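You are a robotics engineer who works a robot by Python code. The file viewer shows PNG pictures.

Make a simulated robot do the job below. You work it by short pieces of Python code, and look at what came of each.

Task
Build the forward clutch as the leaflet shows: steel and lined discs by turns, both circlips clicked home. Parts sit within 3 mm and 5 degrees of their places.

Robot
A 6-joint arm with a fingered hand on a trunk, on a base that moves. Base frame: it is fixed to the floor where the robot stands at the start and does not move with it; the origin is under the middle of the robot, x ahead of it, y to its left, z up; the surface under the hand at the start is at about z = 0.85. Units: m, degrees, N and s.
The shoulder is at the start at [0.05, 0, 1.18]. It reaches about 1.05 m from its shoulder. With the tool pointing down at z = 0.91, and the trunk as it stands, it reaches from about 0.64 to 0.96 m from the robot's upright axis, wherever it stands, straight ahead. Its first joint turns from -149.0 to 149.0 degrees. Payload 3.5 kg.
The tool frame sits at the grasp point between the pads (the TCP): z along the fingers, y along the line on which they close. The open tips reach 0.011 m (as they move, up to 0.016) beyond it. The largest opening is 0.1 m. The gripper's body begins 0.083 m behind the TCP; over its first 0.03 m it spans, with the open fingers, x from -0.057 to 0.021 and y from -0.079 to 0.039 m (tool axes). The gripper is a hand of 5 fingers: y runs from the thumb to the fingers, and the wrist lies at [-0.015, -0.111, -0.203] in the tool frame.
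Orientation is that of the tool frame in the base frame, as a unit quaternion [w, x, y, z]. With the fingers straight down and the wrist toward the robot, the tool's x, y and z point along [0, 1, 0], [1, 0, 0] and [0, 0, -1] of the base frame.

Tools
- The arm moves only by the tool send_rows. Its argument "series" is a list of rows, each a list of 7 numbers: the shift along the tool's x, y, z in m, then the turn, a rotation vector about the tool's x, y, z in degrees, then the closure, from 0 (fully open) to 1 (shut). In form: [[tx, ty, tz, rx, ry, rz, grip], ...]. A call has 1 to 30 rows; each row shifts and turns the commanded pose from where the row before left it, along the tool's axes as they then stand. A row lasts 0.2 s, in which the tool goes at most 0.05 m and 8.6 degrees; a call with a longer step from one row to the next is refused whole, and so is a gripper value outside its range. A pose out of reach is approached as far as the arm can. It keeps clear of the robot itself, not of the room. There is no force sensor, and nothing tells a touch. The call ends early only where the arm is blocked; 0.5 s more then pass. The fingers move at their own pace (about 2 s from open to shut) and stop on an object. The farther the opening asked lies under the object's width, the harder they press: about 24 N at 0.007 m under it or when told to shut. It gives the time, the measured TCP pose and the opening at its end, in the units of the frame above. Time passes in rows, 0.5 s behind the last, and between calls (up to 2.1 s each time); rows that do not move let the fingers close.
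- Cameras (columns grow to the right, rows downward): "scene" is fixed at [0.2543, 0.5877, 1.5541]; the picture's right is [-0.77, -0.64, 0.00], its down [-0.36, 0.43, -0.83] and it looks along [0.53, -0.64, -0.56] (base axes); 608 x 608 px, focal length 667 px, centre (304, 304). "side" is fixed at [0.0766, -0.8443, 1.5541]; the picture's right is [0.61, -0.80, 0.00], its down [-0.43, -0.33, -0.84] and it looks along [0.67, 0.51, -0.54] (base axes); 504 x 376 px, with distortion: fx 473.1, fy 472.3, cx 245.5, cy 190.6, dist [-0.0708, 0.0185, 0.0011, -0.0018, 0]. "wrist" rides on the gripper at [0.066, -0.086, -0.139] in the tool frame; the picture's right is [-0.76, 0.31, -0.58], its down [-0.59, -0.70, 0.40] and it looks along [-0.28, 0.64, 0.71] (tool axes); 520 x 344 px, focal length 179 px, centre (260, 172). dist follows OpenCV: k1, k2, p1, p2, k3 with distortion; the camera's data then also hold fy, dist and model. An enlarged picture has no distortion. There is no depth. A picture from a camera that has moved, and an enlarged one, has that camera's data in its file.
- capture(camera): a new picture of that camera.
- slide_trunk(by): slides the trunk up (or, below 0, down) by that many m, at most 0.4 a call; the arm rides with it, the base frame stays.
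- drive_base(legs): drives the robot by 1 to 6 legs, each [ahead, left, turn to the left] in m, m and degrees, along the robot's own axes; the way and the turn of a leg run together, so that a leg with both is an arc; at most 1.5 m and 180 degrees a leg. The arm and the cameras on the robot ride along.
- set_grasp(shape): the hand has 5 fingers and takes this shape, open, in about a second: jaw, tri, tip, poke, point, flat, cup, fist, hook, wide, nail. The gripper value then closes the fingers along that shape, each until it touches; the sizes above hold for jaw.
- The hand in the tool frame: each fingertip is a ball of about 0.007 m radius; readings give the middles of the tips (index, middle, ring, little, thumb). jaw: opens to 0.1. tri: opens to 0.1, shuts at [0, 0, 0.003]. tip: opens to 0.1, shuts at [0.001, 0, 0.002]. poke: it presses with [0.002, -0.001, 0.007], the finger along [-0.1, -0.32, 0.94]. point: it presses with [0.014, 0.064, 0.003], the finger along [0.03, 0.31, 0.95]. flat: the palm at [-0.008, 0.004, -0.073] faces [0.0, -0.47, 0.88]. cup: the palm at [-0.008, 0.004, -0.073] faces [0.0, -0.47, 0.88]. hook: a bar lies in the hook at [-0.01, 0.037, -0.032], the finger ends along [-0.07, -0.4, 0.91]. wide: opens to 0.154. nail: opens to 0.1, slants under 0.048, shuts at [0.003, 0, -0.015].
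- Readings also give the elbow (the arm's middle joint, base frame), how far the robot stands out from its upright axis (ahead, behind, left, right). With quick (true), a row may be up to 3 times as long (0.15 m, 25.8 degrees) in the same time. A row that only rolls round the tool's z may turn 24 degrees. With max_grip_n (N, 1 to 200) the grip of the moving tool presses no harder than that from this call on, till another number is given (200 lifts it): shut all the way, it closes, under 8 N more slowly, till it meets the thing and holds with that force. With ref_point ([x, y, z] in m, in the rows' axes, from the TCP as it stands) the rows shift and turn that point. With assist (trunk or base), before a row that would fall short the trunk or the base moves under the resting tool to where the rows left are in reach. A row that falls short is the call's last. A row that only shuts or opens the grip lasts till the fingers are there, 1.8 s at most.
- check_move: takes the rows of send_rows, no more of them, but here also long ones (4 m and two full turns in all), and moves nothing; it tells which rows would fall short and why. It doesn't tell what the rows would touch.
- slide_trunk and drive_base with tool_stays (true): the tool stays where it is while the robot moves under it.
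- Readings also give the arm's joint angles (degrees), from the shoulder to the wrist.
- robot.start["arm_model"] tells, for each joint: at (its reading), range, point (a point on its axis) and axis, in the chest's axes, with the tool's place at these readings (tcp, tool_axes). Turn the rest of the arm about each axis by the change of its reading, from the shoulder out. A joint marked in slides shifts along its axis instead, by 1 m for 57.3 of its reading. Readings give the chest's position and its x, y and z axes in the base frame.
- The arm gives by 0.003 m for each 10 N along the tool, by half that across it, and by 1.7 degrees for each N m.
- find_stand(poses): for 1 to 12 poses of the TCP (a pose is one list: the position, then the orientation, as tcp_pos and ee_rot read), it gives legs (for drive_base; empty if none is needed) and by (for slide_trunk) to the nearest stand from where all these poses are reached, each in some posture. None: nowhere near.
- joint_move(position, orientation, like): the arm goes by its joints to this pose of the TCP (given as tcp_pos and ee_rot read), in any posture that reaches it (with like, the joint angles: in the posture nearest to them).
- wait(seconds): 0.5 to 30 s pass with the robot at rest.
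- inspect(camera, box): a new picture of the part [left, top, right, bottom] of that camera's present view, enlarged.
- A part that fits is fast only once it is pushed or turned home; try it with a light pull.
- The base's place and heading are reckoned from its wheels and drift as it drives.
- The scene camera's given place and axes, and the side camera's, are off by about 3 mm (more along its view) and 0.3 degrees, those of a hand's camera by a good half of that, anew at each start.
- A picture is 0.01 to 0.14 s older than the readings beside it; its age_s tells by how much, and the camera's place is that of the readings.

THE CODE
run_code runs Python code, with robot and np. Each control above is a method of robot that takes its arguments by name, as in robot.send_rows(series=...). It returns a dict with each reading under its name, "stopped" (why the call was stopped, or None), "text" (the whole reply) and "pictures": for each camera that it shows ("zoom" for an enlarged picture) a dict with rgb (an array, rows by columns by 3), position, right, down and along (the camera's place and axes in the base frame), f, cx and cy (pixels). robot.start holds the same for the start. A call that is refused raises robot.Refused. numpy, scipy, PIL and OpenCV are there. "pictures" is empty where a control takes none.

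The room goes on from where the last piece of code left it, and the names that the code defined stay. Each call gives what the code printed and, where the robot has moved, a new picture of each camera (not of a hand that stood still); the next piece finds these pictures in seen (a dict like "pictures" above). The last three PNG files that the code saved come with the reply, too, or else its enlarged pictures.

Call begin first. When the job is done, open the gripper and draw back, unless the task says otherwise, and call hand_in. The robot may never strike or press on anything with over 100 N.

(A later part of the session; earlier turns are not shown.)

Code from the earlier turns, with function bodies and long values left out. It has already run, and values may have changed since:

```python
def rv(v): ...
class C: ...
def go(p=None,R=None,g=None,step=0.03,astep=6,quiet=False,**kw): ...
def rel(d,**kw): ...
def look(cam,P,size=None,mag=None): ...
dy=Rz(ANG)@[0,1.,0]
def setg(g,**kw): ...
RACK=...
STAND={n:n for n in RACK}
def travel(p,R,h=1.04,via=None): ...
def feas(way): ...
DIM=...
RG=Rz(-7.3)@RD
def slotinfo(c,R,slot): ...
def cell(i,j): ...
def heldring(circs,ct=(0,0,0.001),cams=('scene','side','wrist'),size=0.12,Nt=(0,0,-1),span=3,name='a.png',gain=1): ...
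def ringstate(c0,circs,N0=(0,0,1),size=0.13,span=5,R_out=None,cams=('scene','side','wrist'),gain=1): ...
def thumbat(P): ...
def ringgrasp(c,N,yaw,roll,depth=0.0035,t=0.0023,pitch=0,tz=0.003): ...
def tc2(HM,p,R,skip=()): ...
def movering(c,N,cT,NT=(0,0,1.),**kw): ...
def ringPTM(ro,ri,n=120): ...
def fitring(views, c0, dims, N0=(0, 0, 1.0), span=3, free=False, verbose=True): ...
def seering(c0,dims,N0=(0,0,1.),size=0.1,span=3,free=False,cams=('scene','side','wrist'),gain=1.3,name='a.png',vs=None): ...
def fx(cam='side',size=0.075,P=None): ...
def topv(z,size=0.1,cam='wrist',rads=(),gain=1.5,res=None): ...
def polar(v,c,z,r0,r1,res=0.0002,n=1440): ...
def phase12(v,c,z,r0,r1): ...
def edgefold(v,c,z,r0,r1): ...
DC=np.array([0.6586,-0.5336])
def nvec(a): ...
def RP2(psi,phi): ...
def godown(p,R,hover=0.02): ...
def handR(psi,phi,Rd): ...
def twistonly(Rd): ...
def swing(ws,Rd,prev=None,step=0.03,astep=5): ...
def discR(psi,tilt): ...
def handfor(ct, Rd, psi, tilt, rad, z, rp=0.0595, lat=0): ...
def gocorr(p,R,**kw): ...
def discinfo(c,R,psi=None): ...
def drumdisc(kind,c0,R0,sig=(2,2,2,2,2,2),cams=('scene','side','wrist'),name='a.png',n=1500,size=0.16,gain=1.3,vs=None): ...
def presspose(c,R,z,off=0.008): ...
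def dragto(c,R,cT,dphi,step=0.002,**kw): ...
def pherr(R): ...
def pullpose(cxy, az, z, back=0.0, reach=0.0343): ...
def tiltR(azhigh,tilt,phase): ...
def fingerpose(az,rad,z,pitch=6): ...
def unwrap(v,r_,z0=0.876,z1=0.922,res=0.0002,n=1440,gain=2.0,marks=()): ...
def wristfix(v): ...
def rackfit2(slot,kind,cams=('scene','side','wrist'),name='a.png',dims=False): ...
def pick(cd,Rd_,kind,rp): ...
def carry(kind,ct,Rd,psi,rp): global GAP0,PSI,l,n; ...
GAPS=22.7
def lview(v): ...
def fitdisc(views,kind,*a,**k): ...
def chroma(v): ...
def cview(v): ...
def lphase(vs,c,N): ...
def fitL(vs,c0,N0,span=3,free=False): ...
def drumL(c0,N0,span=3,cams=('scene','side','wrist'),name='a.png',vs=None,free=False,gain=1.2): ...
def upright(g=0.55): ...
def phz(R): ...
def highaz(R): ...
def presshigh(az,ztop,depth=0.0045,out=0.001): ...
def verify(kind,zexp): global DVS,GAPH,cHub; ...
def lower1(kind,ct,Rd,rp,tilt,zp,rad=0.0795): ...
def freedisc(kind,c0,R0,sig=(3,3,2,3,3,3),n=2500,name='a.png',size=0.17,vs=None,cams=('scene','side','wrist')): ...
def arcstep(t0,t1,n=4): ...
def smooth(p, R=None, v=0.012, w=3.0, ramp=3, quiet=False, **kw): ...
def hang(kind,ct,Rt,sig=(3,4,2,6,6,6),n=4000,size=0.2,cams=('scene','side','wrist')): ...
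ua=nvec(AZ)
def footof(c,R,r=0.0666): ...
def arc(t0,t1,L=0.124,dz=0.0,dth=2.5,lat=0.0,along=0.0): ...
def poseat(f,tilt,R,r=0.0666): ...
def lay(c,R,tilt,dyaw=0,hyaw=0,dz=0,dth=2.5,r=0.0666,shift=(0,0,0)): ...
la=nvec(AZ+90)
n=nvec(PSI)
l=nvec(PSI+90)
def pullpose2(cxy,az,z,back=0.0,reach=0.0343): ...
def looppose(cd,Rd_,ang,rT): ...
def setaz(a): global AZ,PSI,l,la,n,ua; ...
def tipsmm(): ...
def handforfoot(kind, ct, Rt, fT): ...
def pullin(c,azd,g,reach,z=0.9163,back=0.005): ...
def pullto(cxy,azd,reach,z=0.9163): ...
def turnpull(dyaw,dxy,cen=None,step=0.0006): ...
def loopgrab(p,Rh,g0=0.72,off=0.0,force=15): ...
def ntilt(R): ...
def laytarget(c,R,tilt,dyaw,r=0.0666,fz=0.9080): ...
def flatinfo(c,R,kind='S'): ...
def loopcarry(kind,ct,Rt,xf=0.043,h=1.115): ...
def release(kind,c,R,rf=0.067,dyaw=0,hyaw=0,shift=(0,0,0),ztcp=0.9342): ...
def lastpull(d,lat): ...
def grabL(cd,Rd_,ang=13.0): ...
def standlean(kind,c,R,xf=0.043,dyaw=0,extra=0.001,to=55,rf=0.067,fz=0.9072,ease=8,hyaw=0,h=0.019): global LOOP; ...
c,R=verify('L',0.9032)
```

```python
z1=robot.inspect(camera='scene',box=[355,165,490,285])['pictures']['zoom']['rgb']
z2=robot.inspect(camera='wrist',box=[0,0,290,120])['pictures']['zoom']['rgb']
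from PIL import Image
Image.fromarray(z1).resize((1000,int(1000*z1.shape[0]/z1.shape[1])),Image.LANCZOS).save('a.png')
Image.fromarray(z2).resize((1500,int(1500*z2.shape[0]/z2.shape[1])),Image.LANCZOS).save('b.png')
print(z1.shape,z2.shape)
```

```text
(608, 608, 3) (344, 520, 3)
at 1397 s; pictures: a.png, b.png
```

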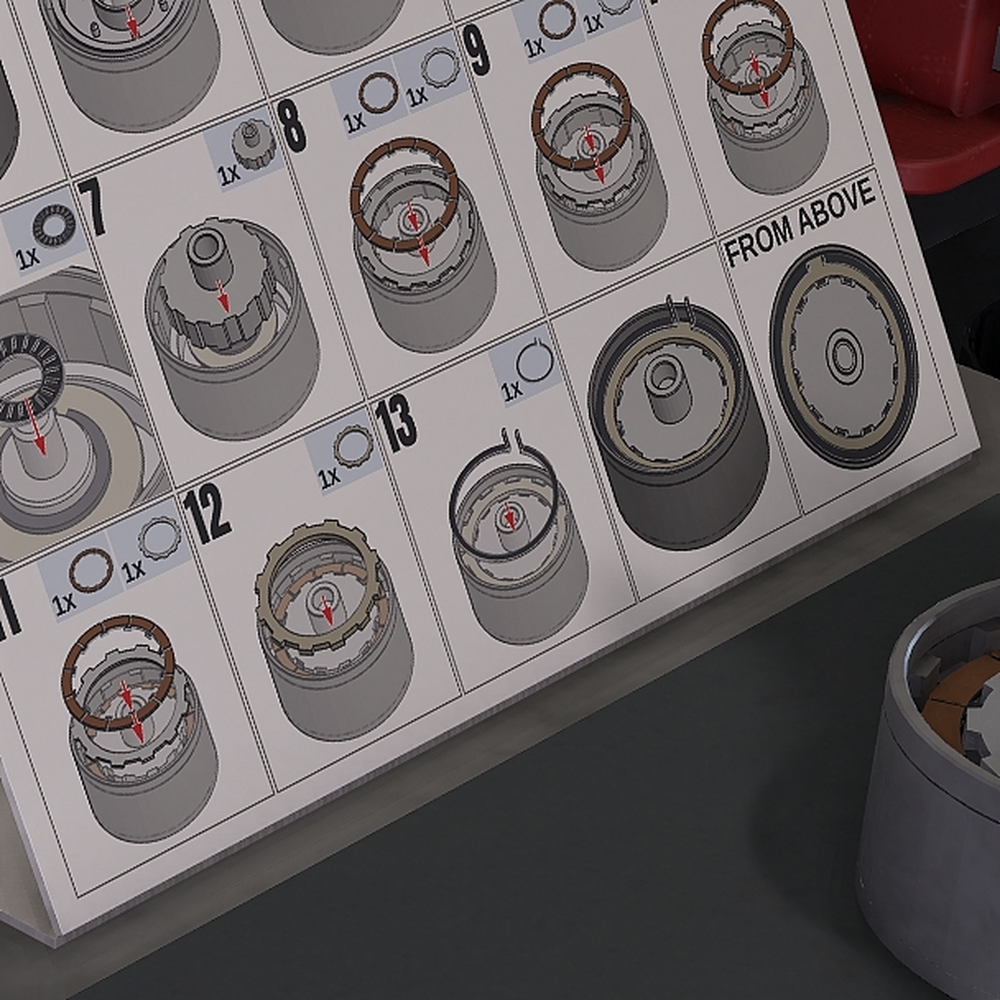

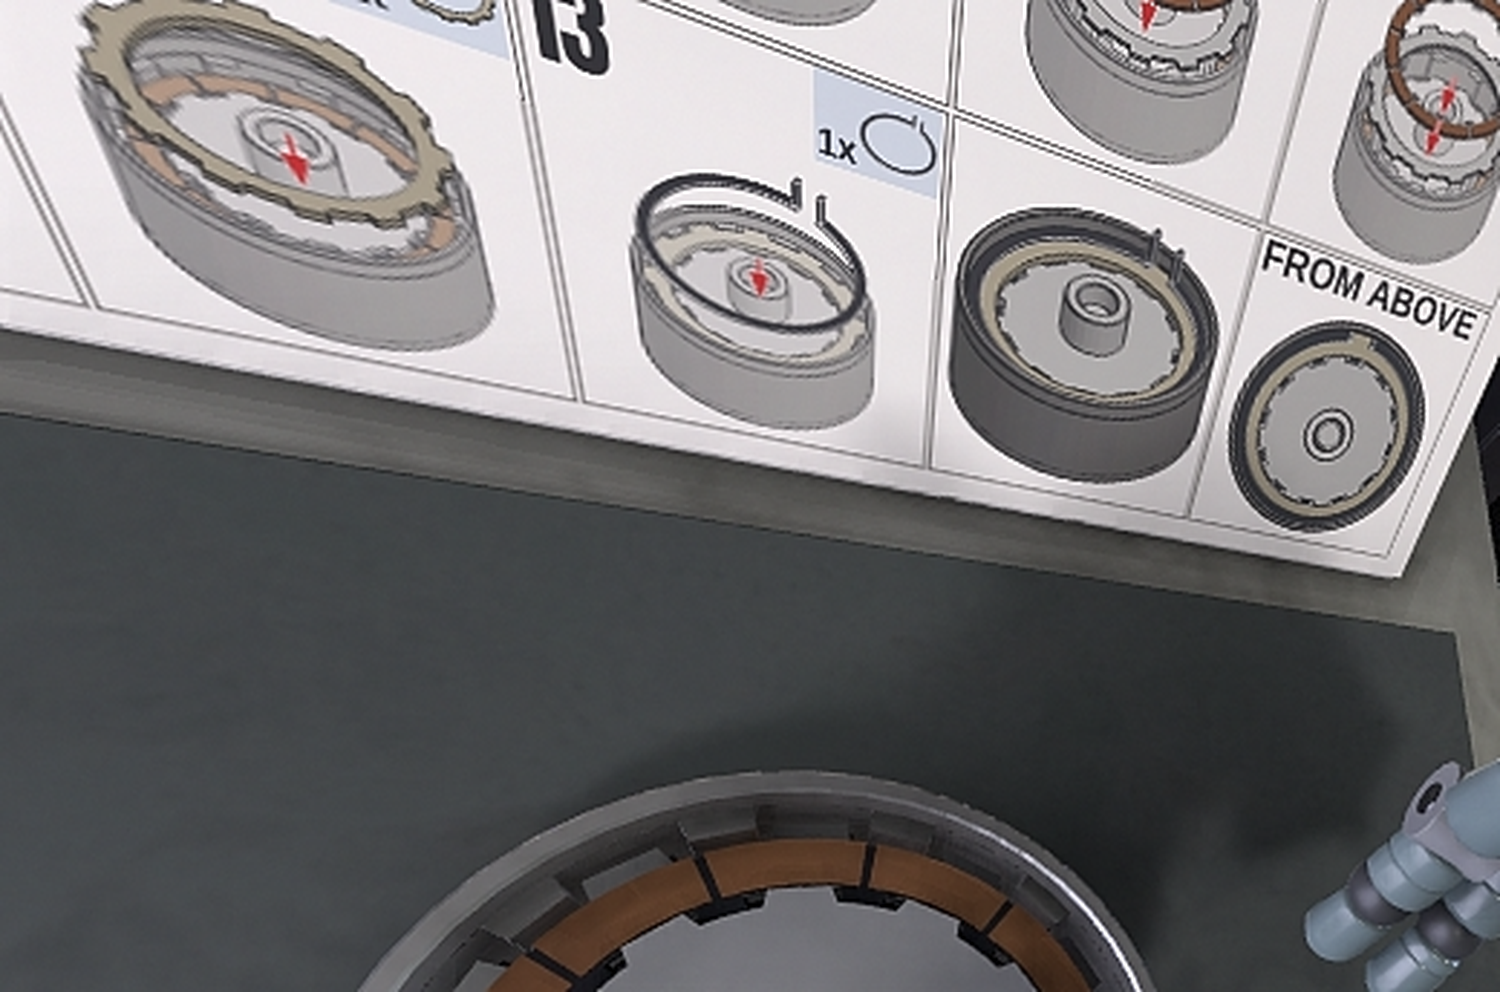

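```python
s_='PP';kind='P'
rel([0,0,max(0.002,1.02-C.p[2])],g=0.75,step=0.02,quiet=True)
travel(np.r_[RACK[s_],1.04]+dy*-0.02,RG,h=1.045)
cd,Rd_=rackfit2(s_,kind)
p,Rh=looppose(cd,Rd_,0,0.0523-0.0145)
print(p,feas([(p+[0,0,0.05],Rh),(p,Rh)]),DIM['P'])
```

```text
disc c [0.7963 0.2067 0.9224] N [-0.9914  0.131   0.0006] x [ 0.2  0.1 -0.6 -0.2  0.   0.1] score [0.189 0.189 0.189 0.189]
phase 0.06126187820452932 lean 0.03687785934840748
[0.7964 0.2067 0.9602] ok {'ri': 0.05225, 'ro': 0.0628, 'rt': 0.067, 'w': 0.0149, 't': 0.005}
at 1405 s; pictures: scene, wrist, side, a.png
```

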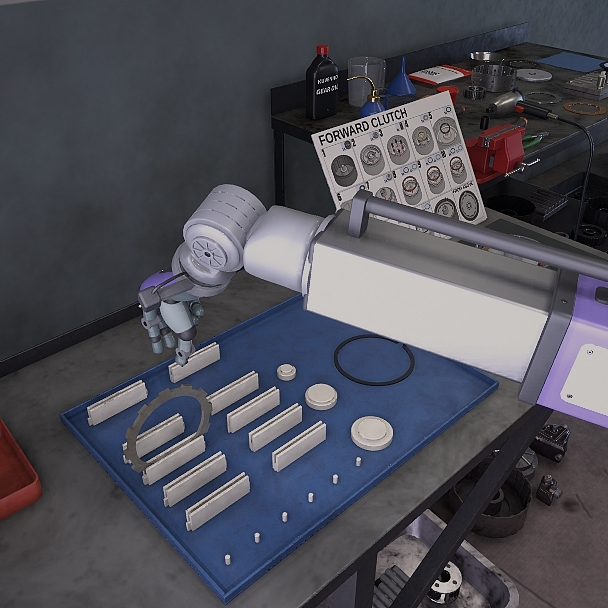

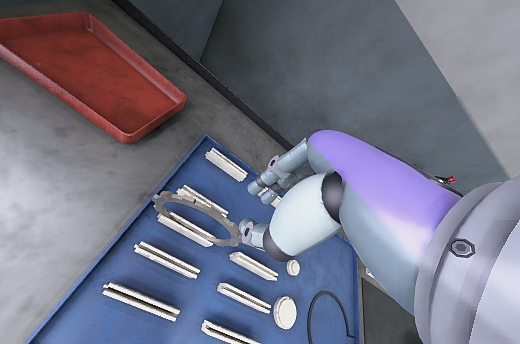

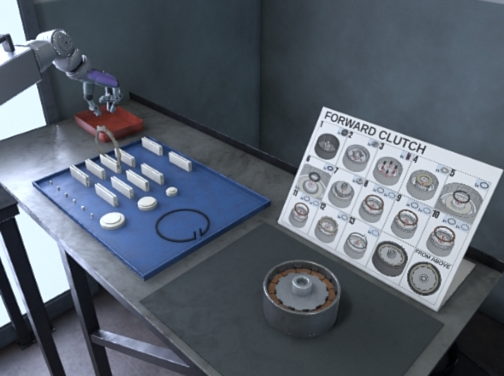

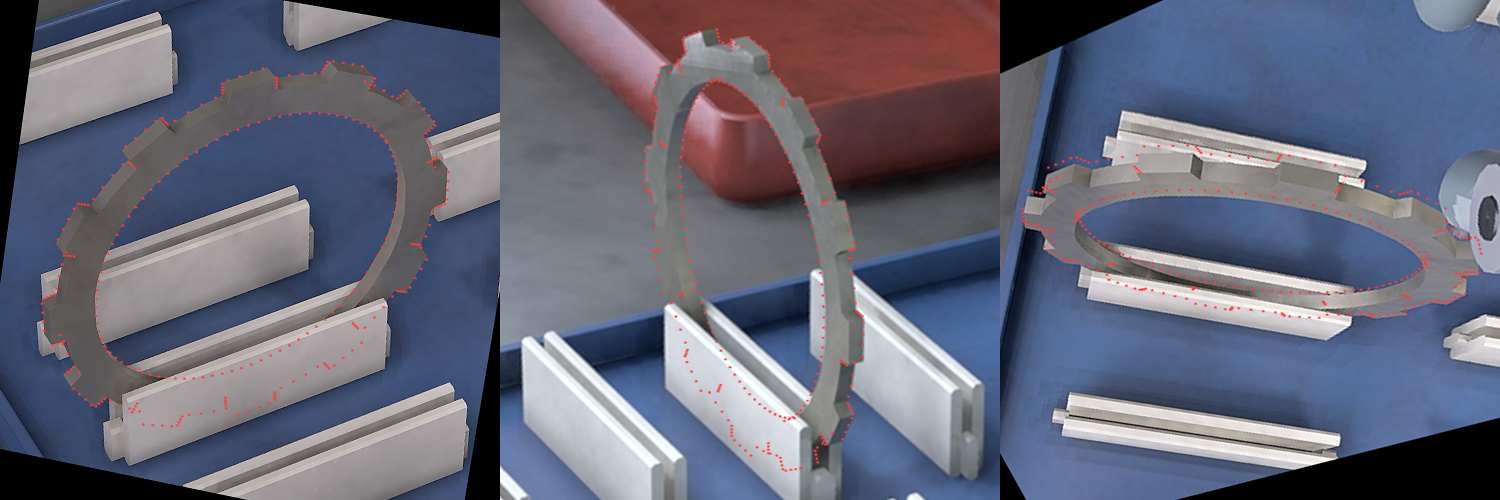

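```python
loopgrab(p,Rh,g0=0.75,force=22)
smooth(C.p+[0,0,0.014],v=0.003,quiet=True);print(tipsmm())
print((np.array(robot.wait(seconds=2)['fingertips'])[[0,1,4]]*1000).round(1).tolist())
c,R,ct,Rt=hang('P',np.array([0,0,0.038]),Rh.T@Rd_,sig=(2,2,3,2,2,4),n=4000)
```

```text
t 1410.0 p [0.7944 0.2066 0.9628] err mm [0.  0.6 4.7] rot err [ 0.36  0.23 -0.35] gap 0.0224 q [-17.9, 88.8, 0.0, 10.7, -18.2, -56.0, 31.4] 
[[7.6, 3.1, 1.3], [-8.7, 1.9, 3.3], [-0.8, -5.8, 1.5]]
[[10.4, 2.8, 0.4], [-9.9, -2.7, 1.6], [1.0, -1.5, 1.5]]
[[8.4, 2.8, 1.3], [-10.0, -3.6, 1.9], [0.7, -2.9, 1.1]]
[[8.4, 2.8, 1.3], [-10.0, -3.6, 1.9], [0.7, -2.9, 1.1]]
disc c [0.795  0.2065 0.938 ] N [-0.9898  0.1403 -0.0246] x [ 3.9  0.7 -0.4 -0.8 -1.3  1.5] score [0.178 0.178 0.178 0.178]
tilt 88.6 high az 171.9 tooth az 121.1
in tool [ 0.7  0.4 34.1] N [ 0.013 -1.     0.021] spin 1.5 tips [[8.4, 2.8, 1.3], [-10.0, -3.6, 1.9], [0.7, -2.9, 1.1]]
at 1418 s; pictures: scene, wrist, side, a.png
```

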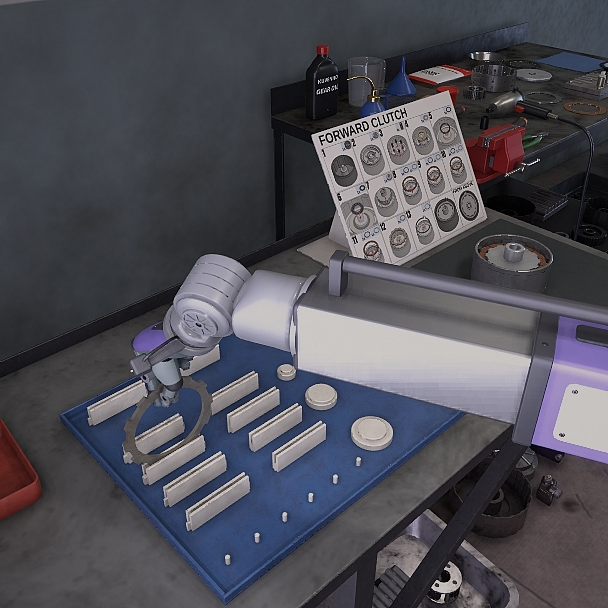

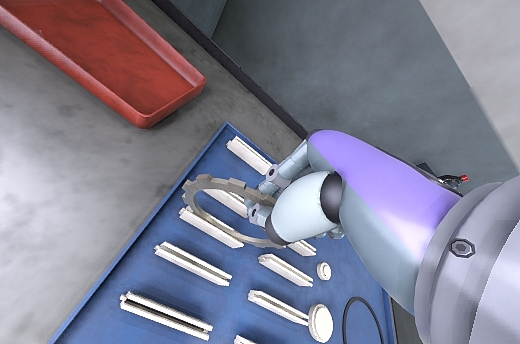

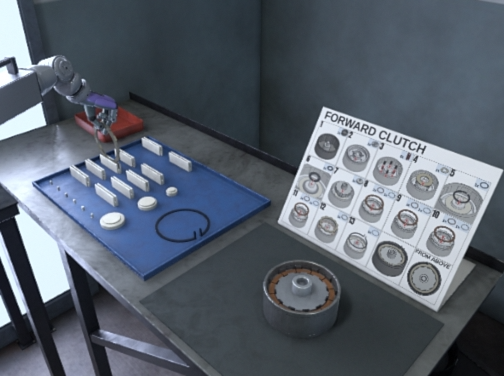

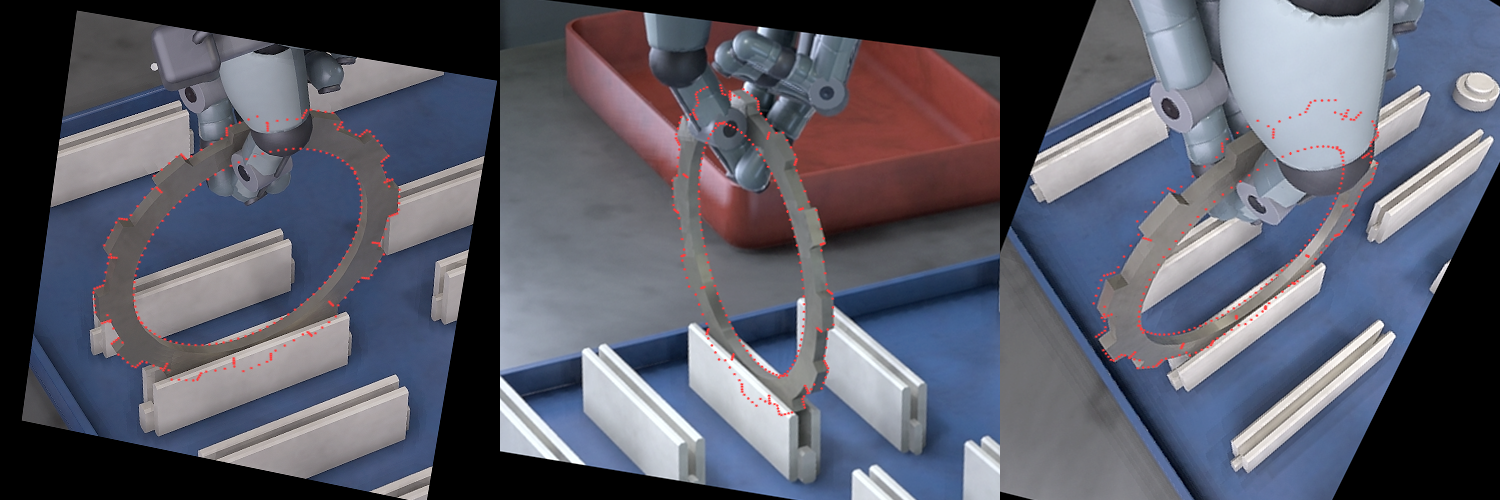

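```python
smooth(C.p+[0,0,0.028],v=0.004);print(tipsmm())
robot.wait(seconds=2)
c,R,ct,Rt=hang('P',ct,Rt,sig=(2,4,2,8,6,6),n=7000)
```

```text
t 1420.1 p [0.7968 0.2059 1.0043] err mm [ 2.4 -0.1  4.2] rot err [ 0.36  0.23 -0.35] gap 0.0 q [-17.9, 92.5, 0.0, 10.7, -17.4, -59.5, 30.0] 
[[8.4, 2.8, 1.3], [-10.0, -4.3, 1.4], [0.7, -2.9, 1.1]]
disc c [0.7947 0.2052 0.9661] N [-0.9884  0.1515 -0.013 ] x [ 0.1 -1.3  0.  -0.7  0.7  0.6] score [0.193 0.193 0.193 0.192]
tilt 89.3 high az 171.3 tooth az 99.4
in tool [-0.6  0.3 34. ] N [ 0.024 -1.     0.009] spin 2.0 tips [[8.4, 2.8, 1.3], [-10.0, -4.3, 1.4], [0.7, -2.9, 1.1]]
at 1422 s; pictures: scene, wrist, side, a.png
```

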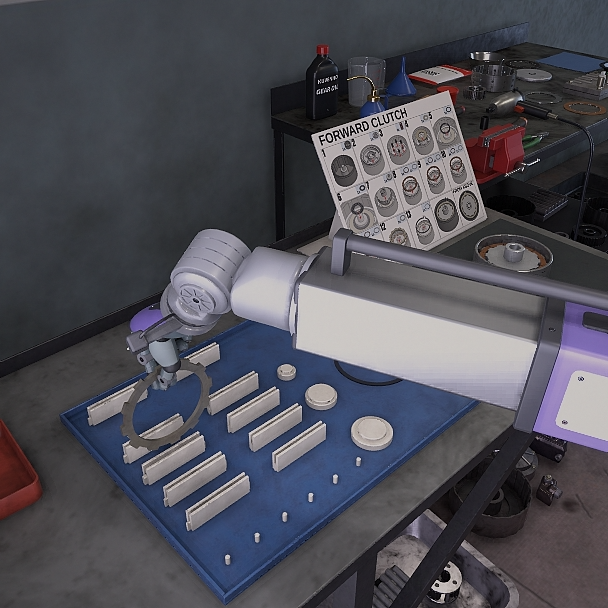

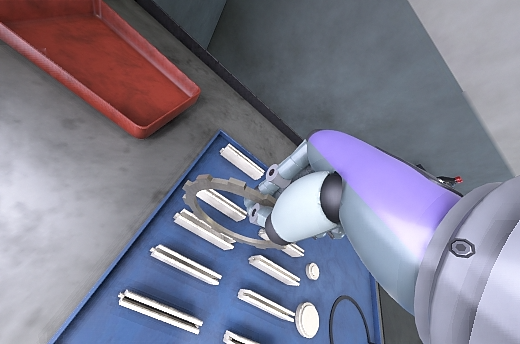

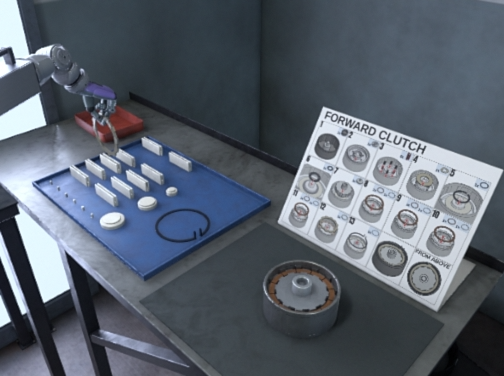

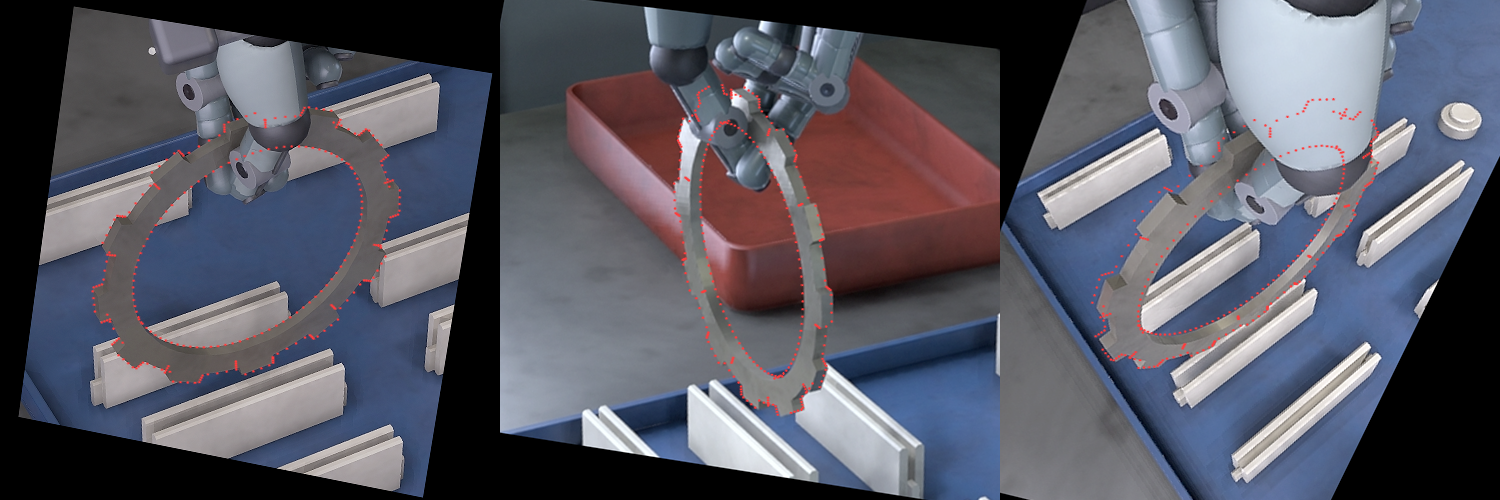

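```python
STAND['PP']=None
GAP0=GAPS;setaz(-7.3)
loopcarry('P',ct+[0,0,0.003],Rt,h=1.045)
c,R,ct,Rt=hang('P',ct+[0,0,0.003],Rt,sig=(2,3,2,4,4,4),n=5000);f=footof(c,R,0.067);flatinfo(c,R);
```

```text
[[8.4, 2.8, 1.3], [-10.0, -4.3, 1.4], [0.7, -2.9, 1.1]]
[[8.4, 2.8, 1.3], [-10.0, -4.3, 1.4], [1.7, -1.2, 1.0]]
t 1439.1 p [ 0.6156 -0.5255  1.0439] err mm [ 0.6  2.  -1.1] rot err [ 0.42  0.22 -0.14] gap 0.0 q [49.5, 95.6, 0.0, 12.6, 26.4, -69.3, -46.9] 
disc c [ 0.6135 -0.5276  1.0054] N [-0.9963  0.0856 -0.0103] x [-2.6  0.4  1.9  2.5 -0.1 -0.4] score [0.208 0.208 0.208 0.208]
tilt 89.4 high az 175.1 tooth az 105.0
in tool [-0.3 -1.6 39.6] N [-0.018 -1.     0.01 ] spin 1.6 tips [[8.9, 0.5, 0.3], [-9.1, -3.8, 1.8], [1.8, -3.0, 1.3]]
foot: along -44.9 lat 0.3 z 0.9384 | centre along -45.5 lat 0.3
tilt 90.6 az-AZ 2.4 spin vs steepest 1.6; flat phase err 4.0; hand yaw-AZ 1.4
at 1441 s; pictures: scene, wrist, side, a.png
```

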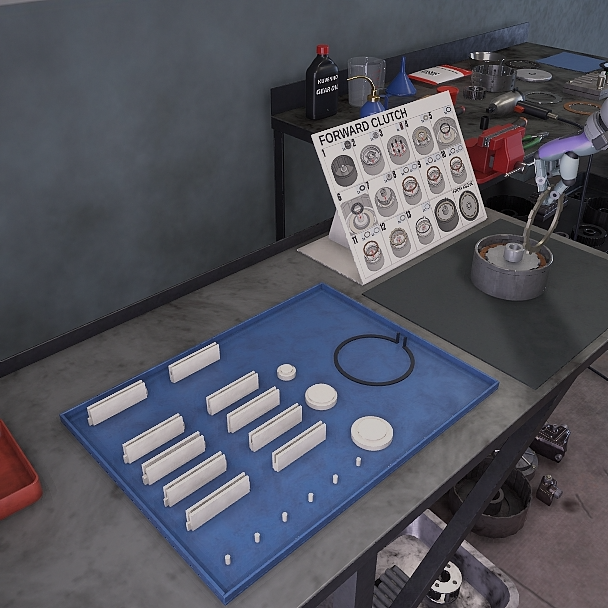

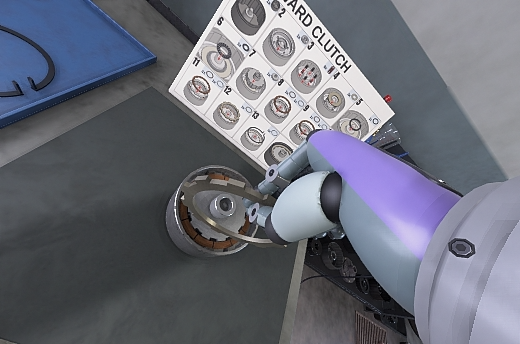

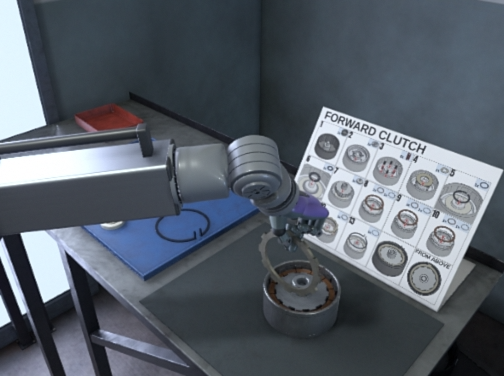

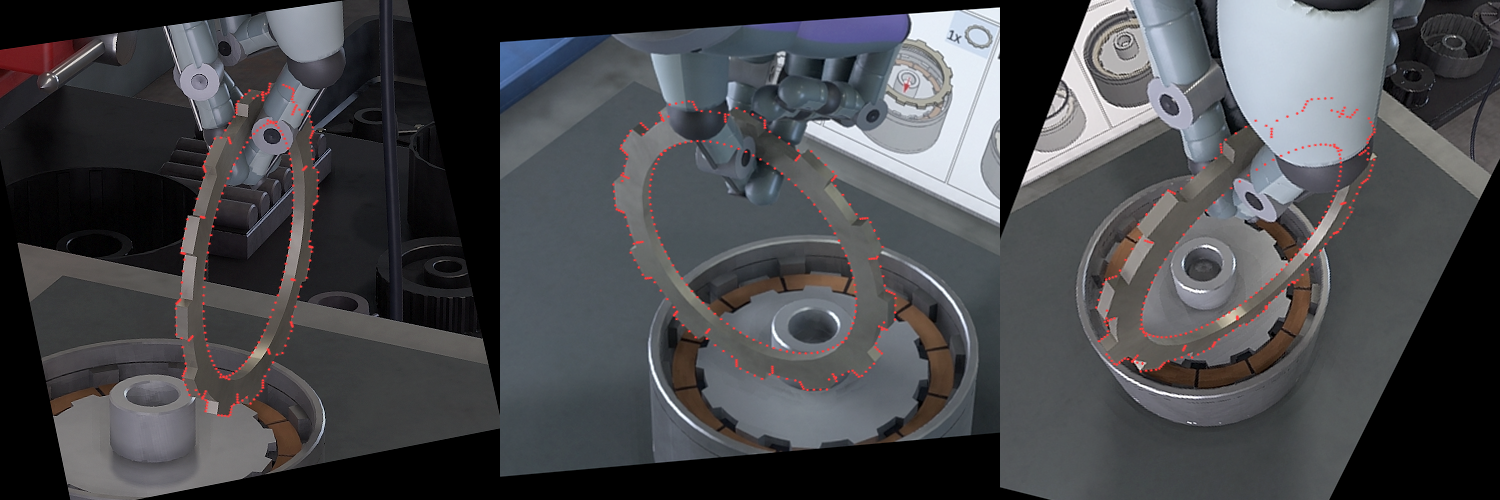

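```python
c,R,ct,Rt=standlean('P',c,R,dyaw=-3.5,ease=12,hyaw=-3,xf=0.044,extra=0.0005)
```

```text
foot: along -44.9 lat 0.3 z 0.9384 | centre along -45.5 lat 0.3
foot: along -44.0 lat 0.0 z 0.9072 | centre along -44.7 lat 0.0
t 1446.3 p [ 0.655  -0.532   1.0067] err mm [-0.3  1.7  0.2] rot err [ 0.32 -0.03 -0.1 ] gap 0.0 q [46.9, 92.4, 0.0, 13.8, 23.5, -63.1, -41.0] 
[[8.9, 0.5, 0.3], [-9.1, -3.8, 1.8], [0.6, -3.4, 2.0]]
foot: along -44.0 lat 0.0 z 0.9072 | centre along -23.3 lat -0.4
t 1449.3 p [ 0.6884 -0.5368  0.9877] err mm [ 0.7  1.7 -1.7] rot err [ 0.45  0.36 -0.06] gap 0.0 q [45.1, 91.0, 0.0, 15.3, 22.0, -60.9, -38.1] 
disc c [ 0.6535 -0.5332  0.9637] N [-0.8186  0.0621  0.5709] x [ 1.6  0.4  0.6  3.5 -0.2  0. ] score [0.235 0.235 0.235 0.235]
tilt 55.2 high az -4.3 tooth az -5.5
in tool [ -2.2 -34.6  25.7] N [-0.116 -0.813 -0.571] spin 4.8 tips [[8.1, 3.3, 0.3], [-9.1, -3.8, 1.8], [0.6, -3.4, 2.0]]
foot: along -43.3 lat -2.3 z 0.9087 | centre along -5.1 lat -0.3
tilt 55.2 az-AZ 3.0 spin vs steepest -0.7; flat phase err 2.3; hand yaw-AZ -5.1
at 1449 s; pictures: scene, wrist, side, a.png
```

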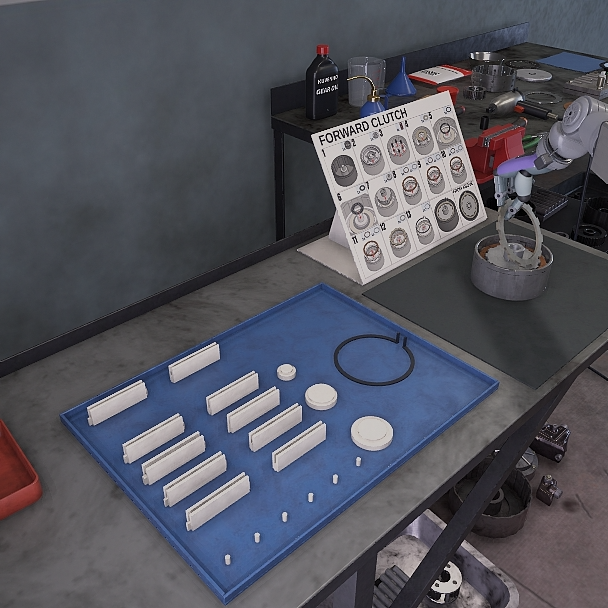

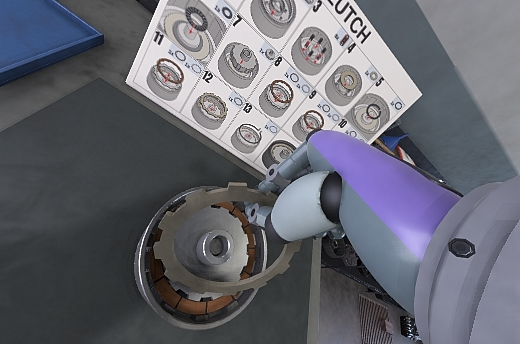

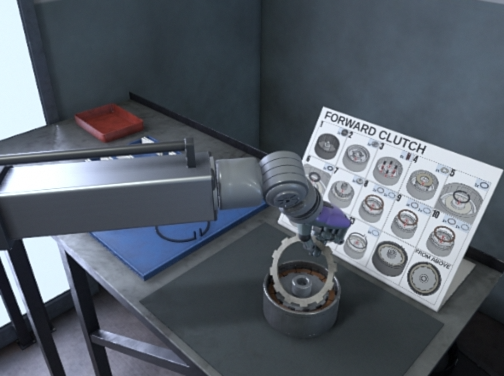

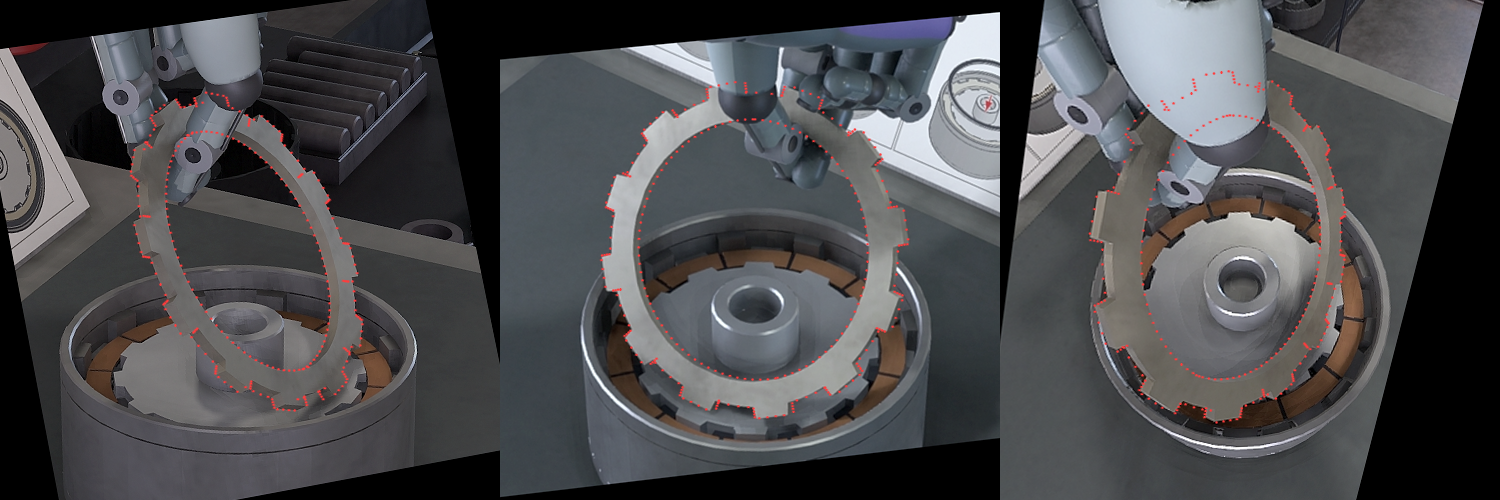

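```python
LOOP=np.array([0,0,-0.021])
cg,Rg=lay(c,R,33,r=0.067,dyaw=-2.0,hyaw=-4,dz=0.0006)
c,R,ct,Rt=hang('P',C.R.T@(cg-C.p),C.R.T@Rg,sig=(3,3,2,5,4,4),n=6000);f=footof(c,R,0.067);flatinfo(c,R);
```

```text
foot: along -43.3 lat -2.3 z 0.9087 | centre along -5.1 lat -0.3
t 1451.8 p [ 0.7206 -0.5433  0.9528] err mm [ 0.4  1.4 -2.2] rot err [0.21 0.3  0.02] gap 0.0 q [43.2, 88.4, 0.0, 16.6, 18.9, -56.4, -32.8] 
disc c [ 0.6701 -0.5373  0.9468] N [-0.5545 -0.0436  0.8311] x [ 0.  -0.8  1.9  6.3 -0.2 -0.1] score [0.242 0.242 0.242 0.242]
tilt 33.8 high az 4.5 tooth az -7.3
in tool [ -7.  -50.2   8.2] N [-0.199 -0.519 -0.831] spin 13.6 tips [[8.1, 3.3, 0.3], [-9.1, -3.8, 1.8], [0.6, -3.4, 2.0]]
foot: along -42.7 lat -13.5 z 0.9095 | centre along 11.9 lat -2.2
tilt 33.8 az-AZ 11.8 spin vs steepest -9.9; flat phase err 1.9; hand yaw-AZ -9.1
at 1452 s; pictures: scene, wrist, side, a.png
```

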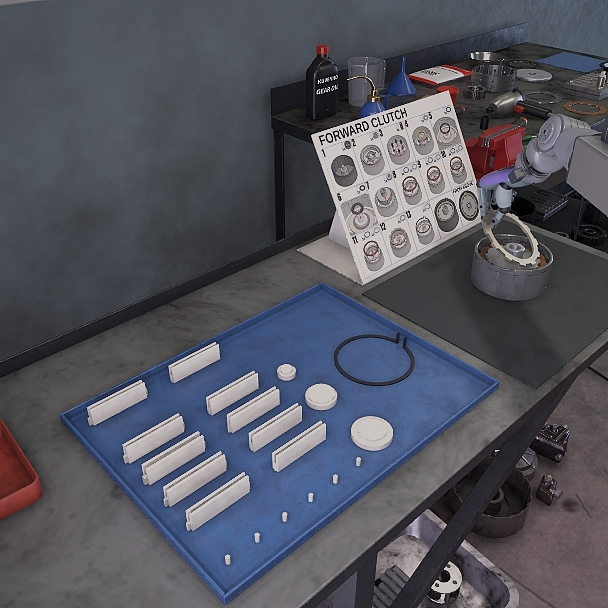

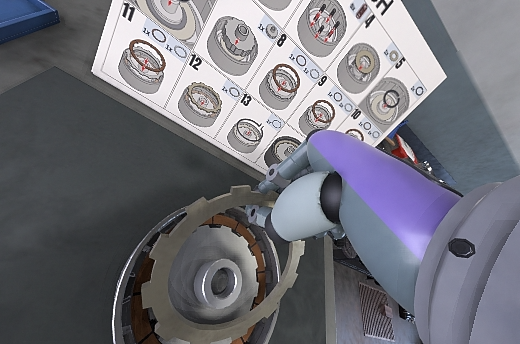

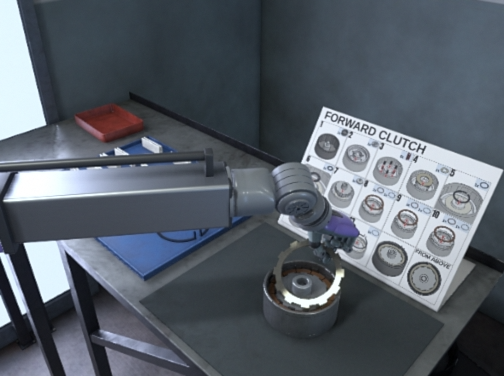

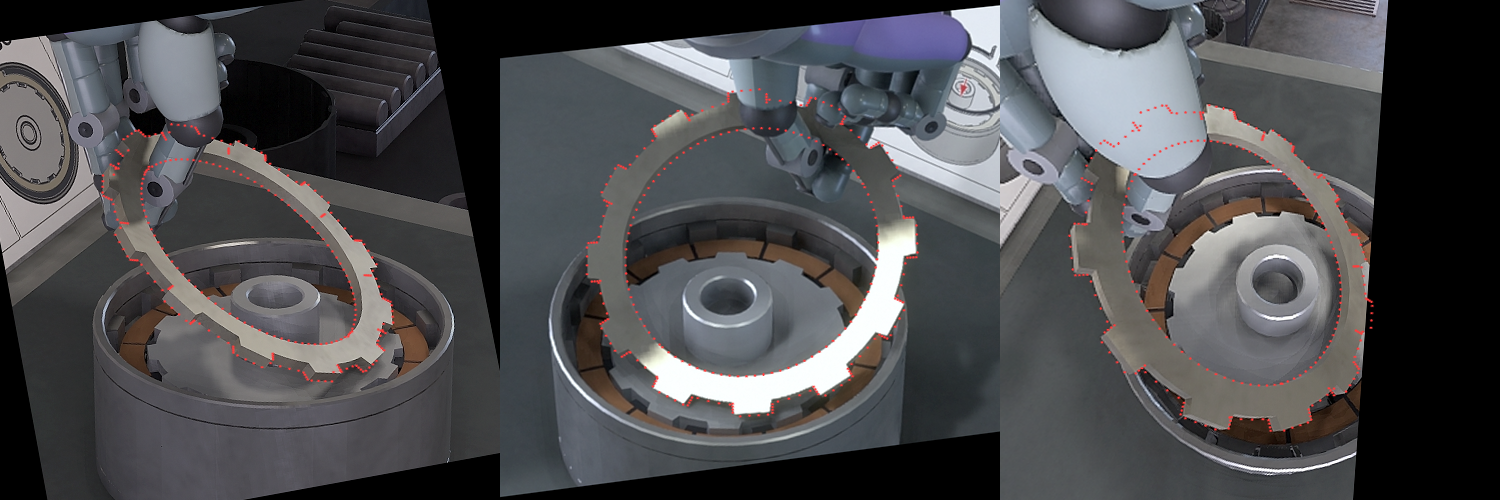

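```python
LOOP=np.array([0,0,-0.023])
cg,Rg=release('P',c,R,dyaw=-1.0,hyaw=-2,shift=la*0.001,ztcp=0.9352)
c,R=drumdisc('P',cg-n*0.007,Rg,sig=(5,3,1.5,3,3,3),n=8000)
```

```text
foot: along -42.7 lat -13.5 z 0.9095 | centre along 11.9 lat -2.2
foot: along -42.7 lat -13.5 z 0.9095 | centre along 11.9 lat -2.2
t 1453.6 p [ 0.7312 -0.5444  0.9343] err mm [ 0.5  0.5 -1. ] rot err [ 0.46  0.34 -0.21] gap 0.0 q [42.5, 87.0, 0.0, 16.9, 17.6, -54.1, -29.9] 
tilt 23.592040240462804 [ 0.7307 -0.5449  0.9353]
0.96 [[8.6, 10.0, 2.9], [-8.9, 5.8, 0.9], [0.2, -7.4, 2.0]]
0.92 [[8.0, 10.8, 2.6], [-9.1, 6.2, 2.1], [0.2, -7.9, 1.9]]
0.88 [[9.3, 12.0, 2.7], [-8.4, 8.5, 0.6], [1.2, -7.8, 2.5]]
0.84 [[9.2, 12.2, 3.3], [-9.0, 10.2, 1.9], [-0.1, -11.8, 1.7]]
foot: along -42.7 lat -12.5 z 0.9095 | centre along 17.7 lat -1.0
disc c [ 0.6684 -0.5351  0.9214] N [-0.1143  0.0457  0.9924] x [-5.2  0.   0.6 -3.7  3.8  3.7] score [0.132 0.131 0.131 0.131]
disc: d 9.9 lat -0.3 z 0.9214 tilt(near up) 6.8 roll -1.8 phase err 4.3 (az -3.0)
at 1462 s; pictures: scene, wrist, side, a.png
```

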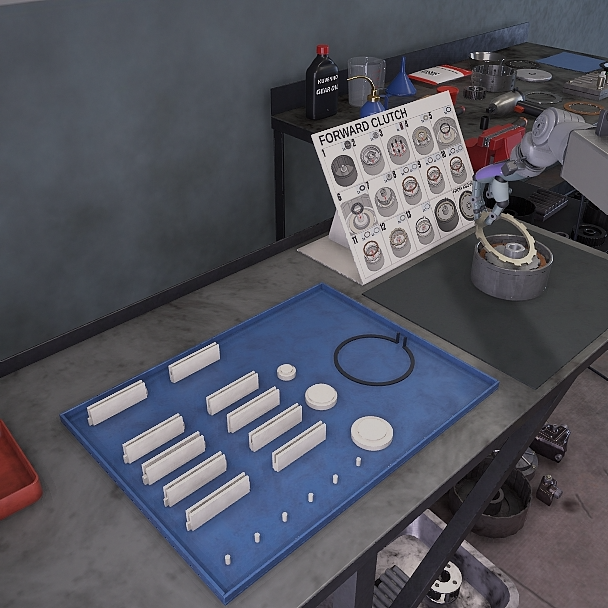

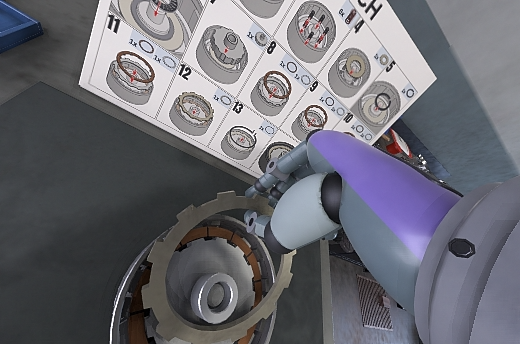

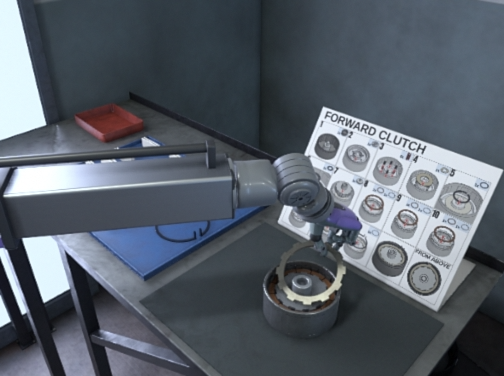

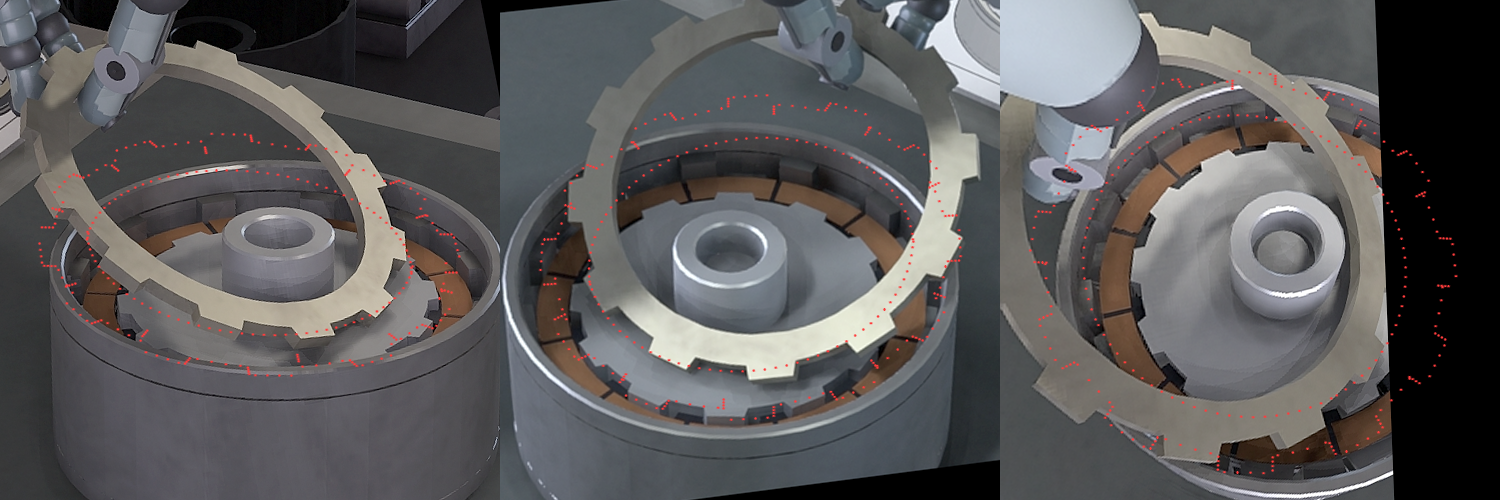

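```python
cg2,Rg2=poseat(np.r_[DC,0.9095]-ua*0.036-la*0.008,30,Rg,0.067)
vs=[look(k_,cg2,0.18) for k_ in ('scene','side','wrist')]
c,R=freedisc('P',cg2,Rg2,sig=(5,5,3,5,5,5),n=10000,vs=vs,size=0.2);f=footof(c,R,0.067);flatinfo(c,R);print(tipsmm(),C.R.T@(c-C.p)*1000,C.p)
```

```text
disc c [ 0.6802 -0.5363  0.942 ] N [-0.4766  0.0469  0.8778] x [ 0.2 -2.9 -1.  -4.8  1.   2. ] score [0.234 0.234 0.233 0.233]
tilt 28.6 high az -5.6 tooth az -5.6
foot: along -37.0 lat -1.7 z 0.9099 | centre along 21.8 lat 0.1
tilt 28.6 az-AZ 1.7 spin vs steepest -0.0; flat phase err 1.7; hand yaw-AZ -11.1
[[9.6, 10.8, 2.9], [-9.7, 10.1, 1.4], [0.4, -10.1, 1.6]] [ -7.7927 -50.5817  23.3472] [ 0.7307 -0.5449  0.9653]
at 1462 s; pictures: a.png
```

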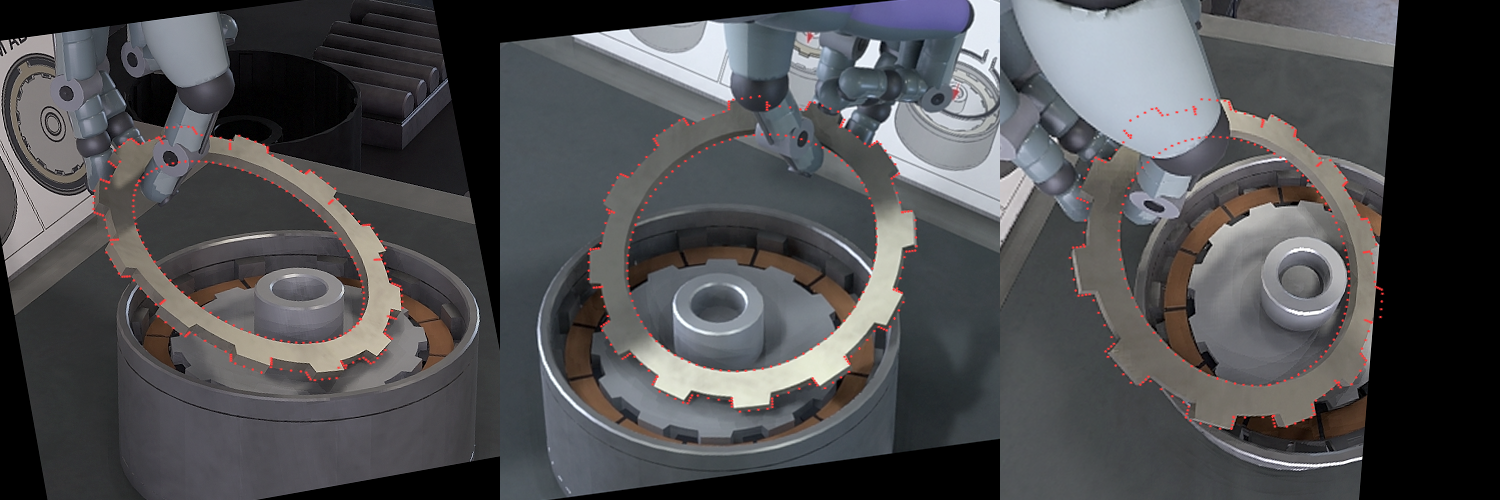

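```python
smooth(C.p-[0,0,0.0302],v=0.003);print(tipsmm())
for g in (0.78,0.70):
    setg(g,max_grip_n=200);t=np.array(robot.wait(seconds=0.5)['fingertips']);print(g,(t[[0,1,4]]*1000).round(1).tolist())
cg=np.r_[DC,0.9215]+ua*0.018;Rg=rv(nvec(highaz(R)-90)*(10.5-28.6))@R
c,R=drumdisc('P',cg,Rg,sig=(4,3,1.5,3,3,3),n=8000)
```

```text
t 1464.7 p [ 0.7326 -0.5444  0.9339] err mm [ 1.9  0.5 -1.2] rot err [ 0.46  0.34 -0.21] gap 0.0125 q [42.5, 87.0, 0.0, 16.9, 17.6, -54.1, -29.8] 
[[9.0, 11.6, 2.8], [-9.0, 10.0, 2.3], [0.4, -10.1, 1.6]]
0.78 [[9.0, 17.6, 4.7], [-8.1, 18.1, 4.7], [-1.4, -18.9, 3.5]]
0.7 [[8.9, 22.2, 4.1], [-7.8, 21.8, 4.4], [-0.1, -23.0, 3.4]]
disc c [ 0.6774 -0.5364  0.9226] N [-0.1916  0.0284  0.9811] x [ 1.2 -0.4  0.8 -0.6 -0.7 -0.6] score [0.228 0.228 0.228 0.228]
disc: d 19.0 lat -0.4 z 0.9226 tilt(near up) 11.2 roll -0.2 phase err 1.0 (az -6.3)
at 1468 s; pictures: scene, wrist, side, a.png
```

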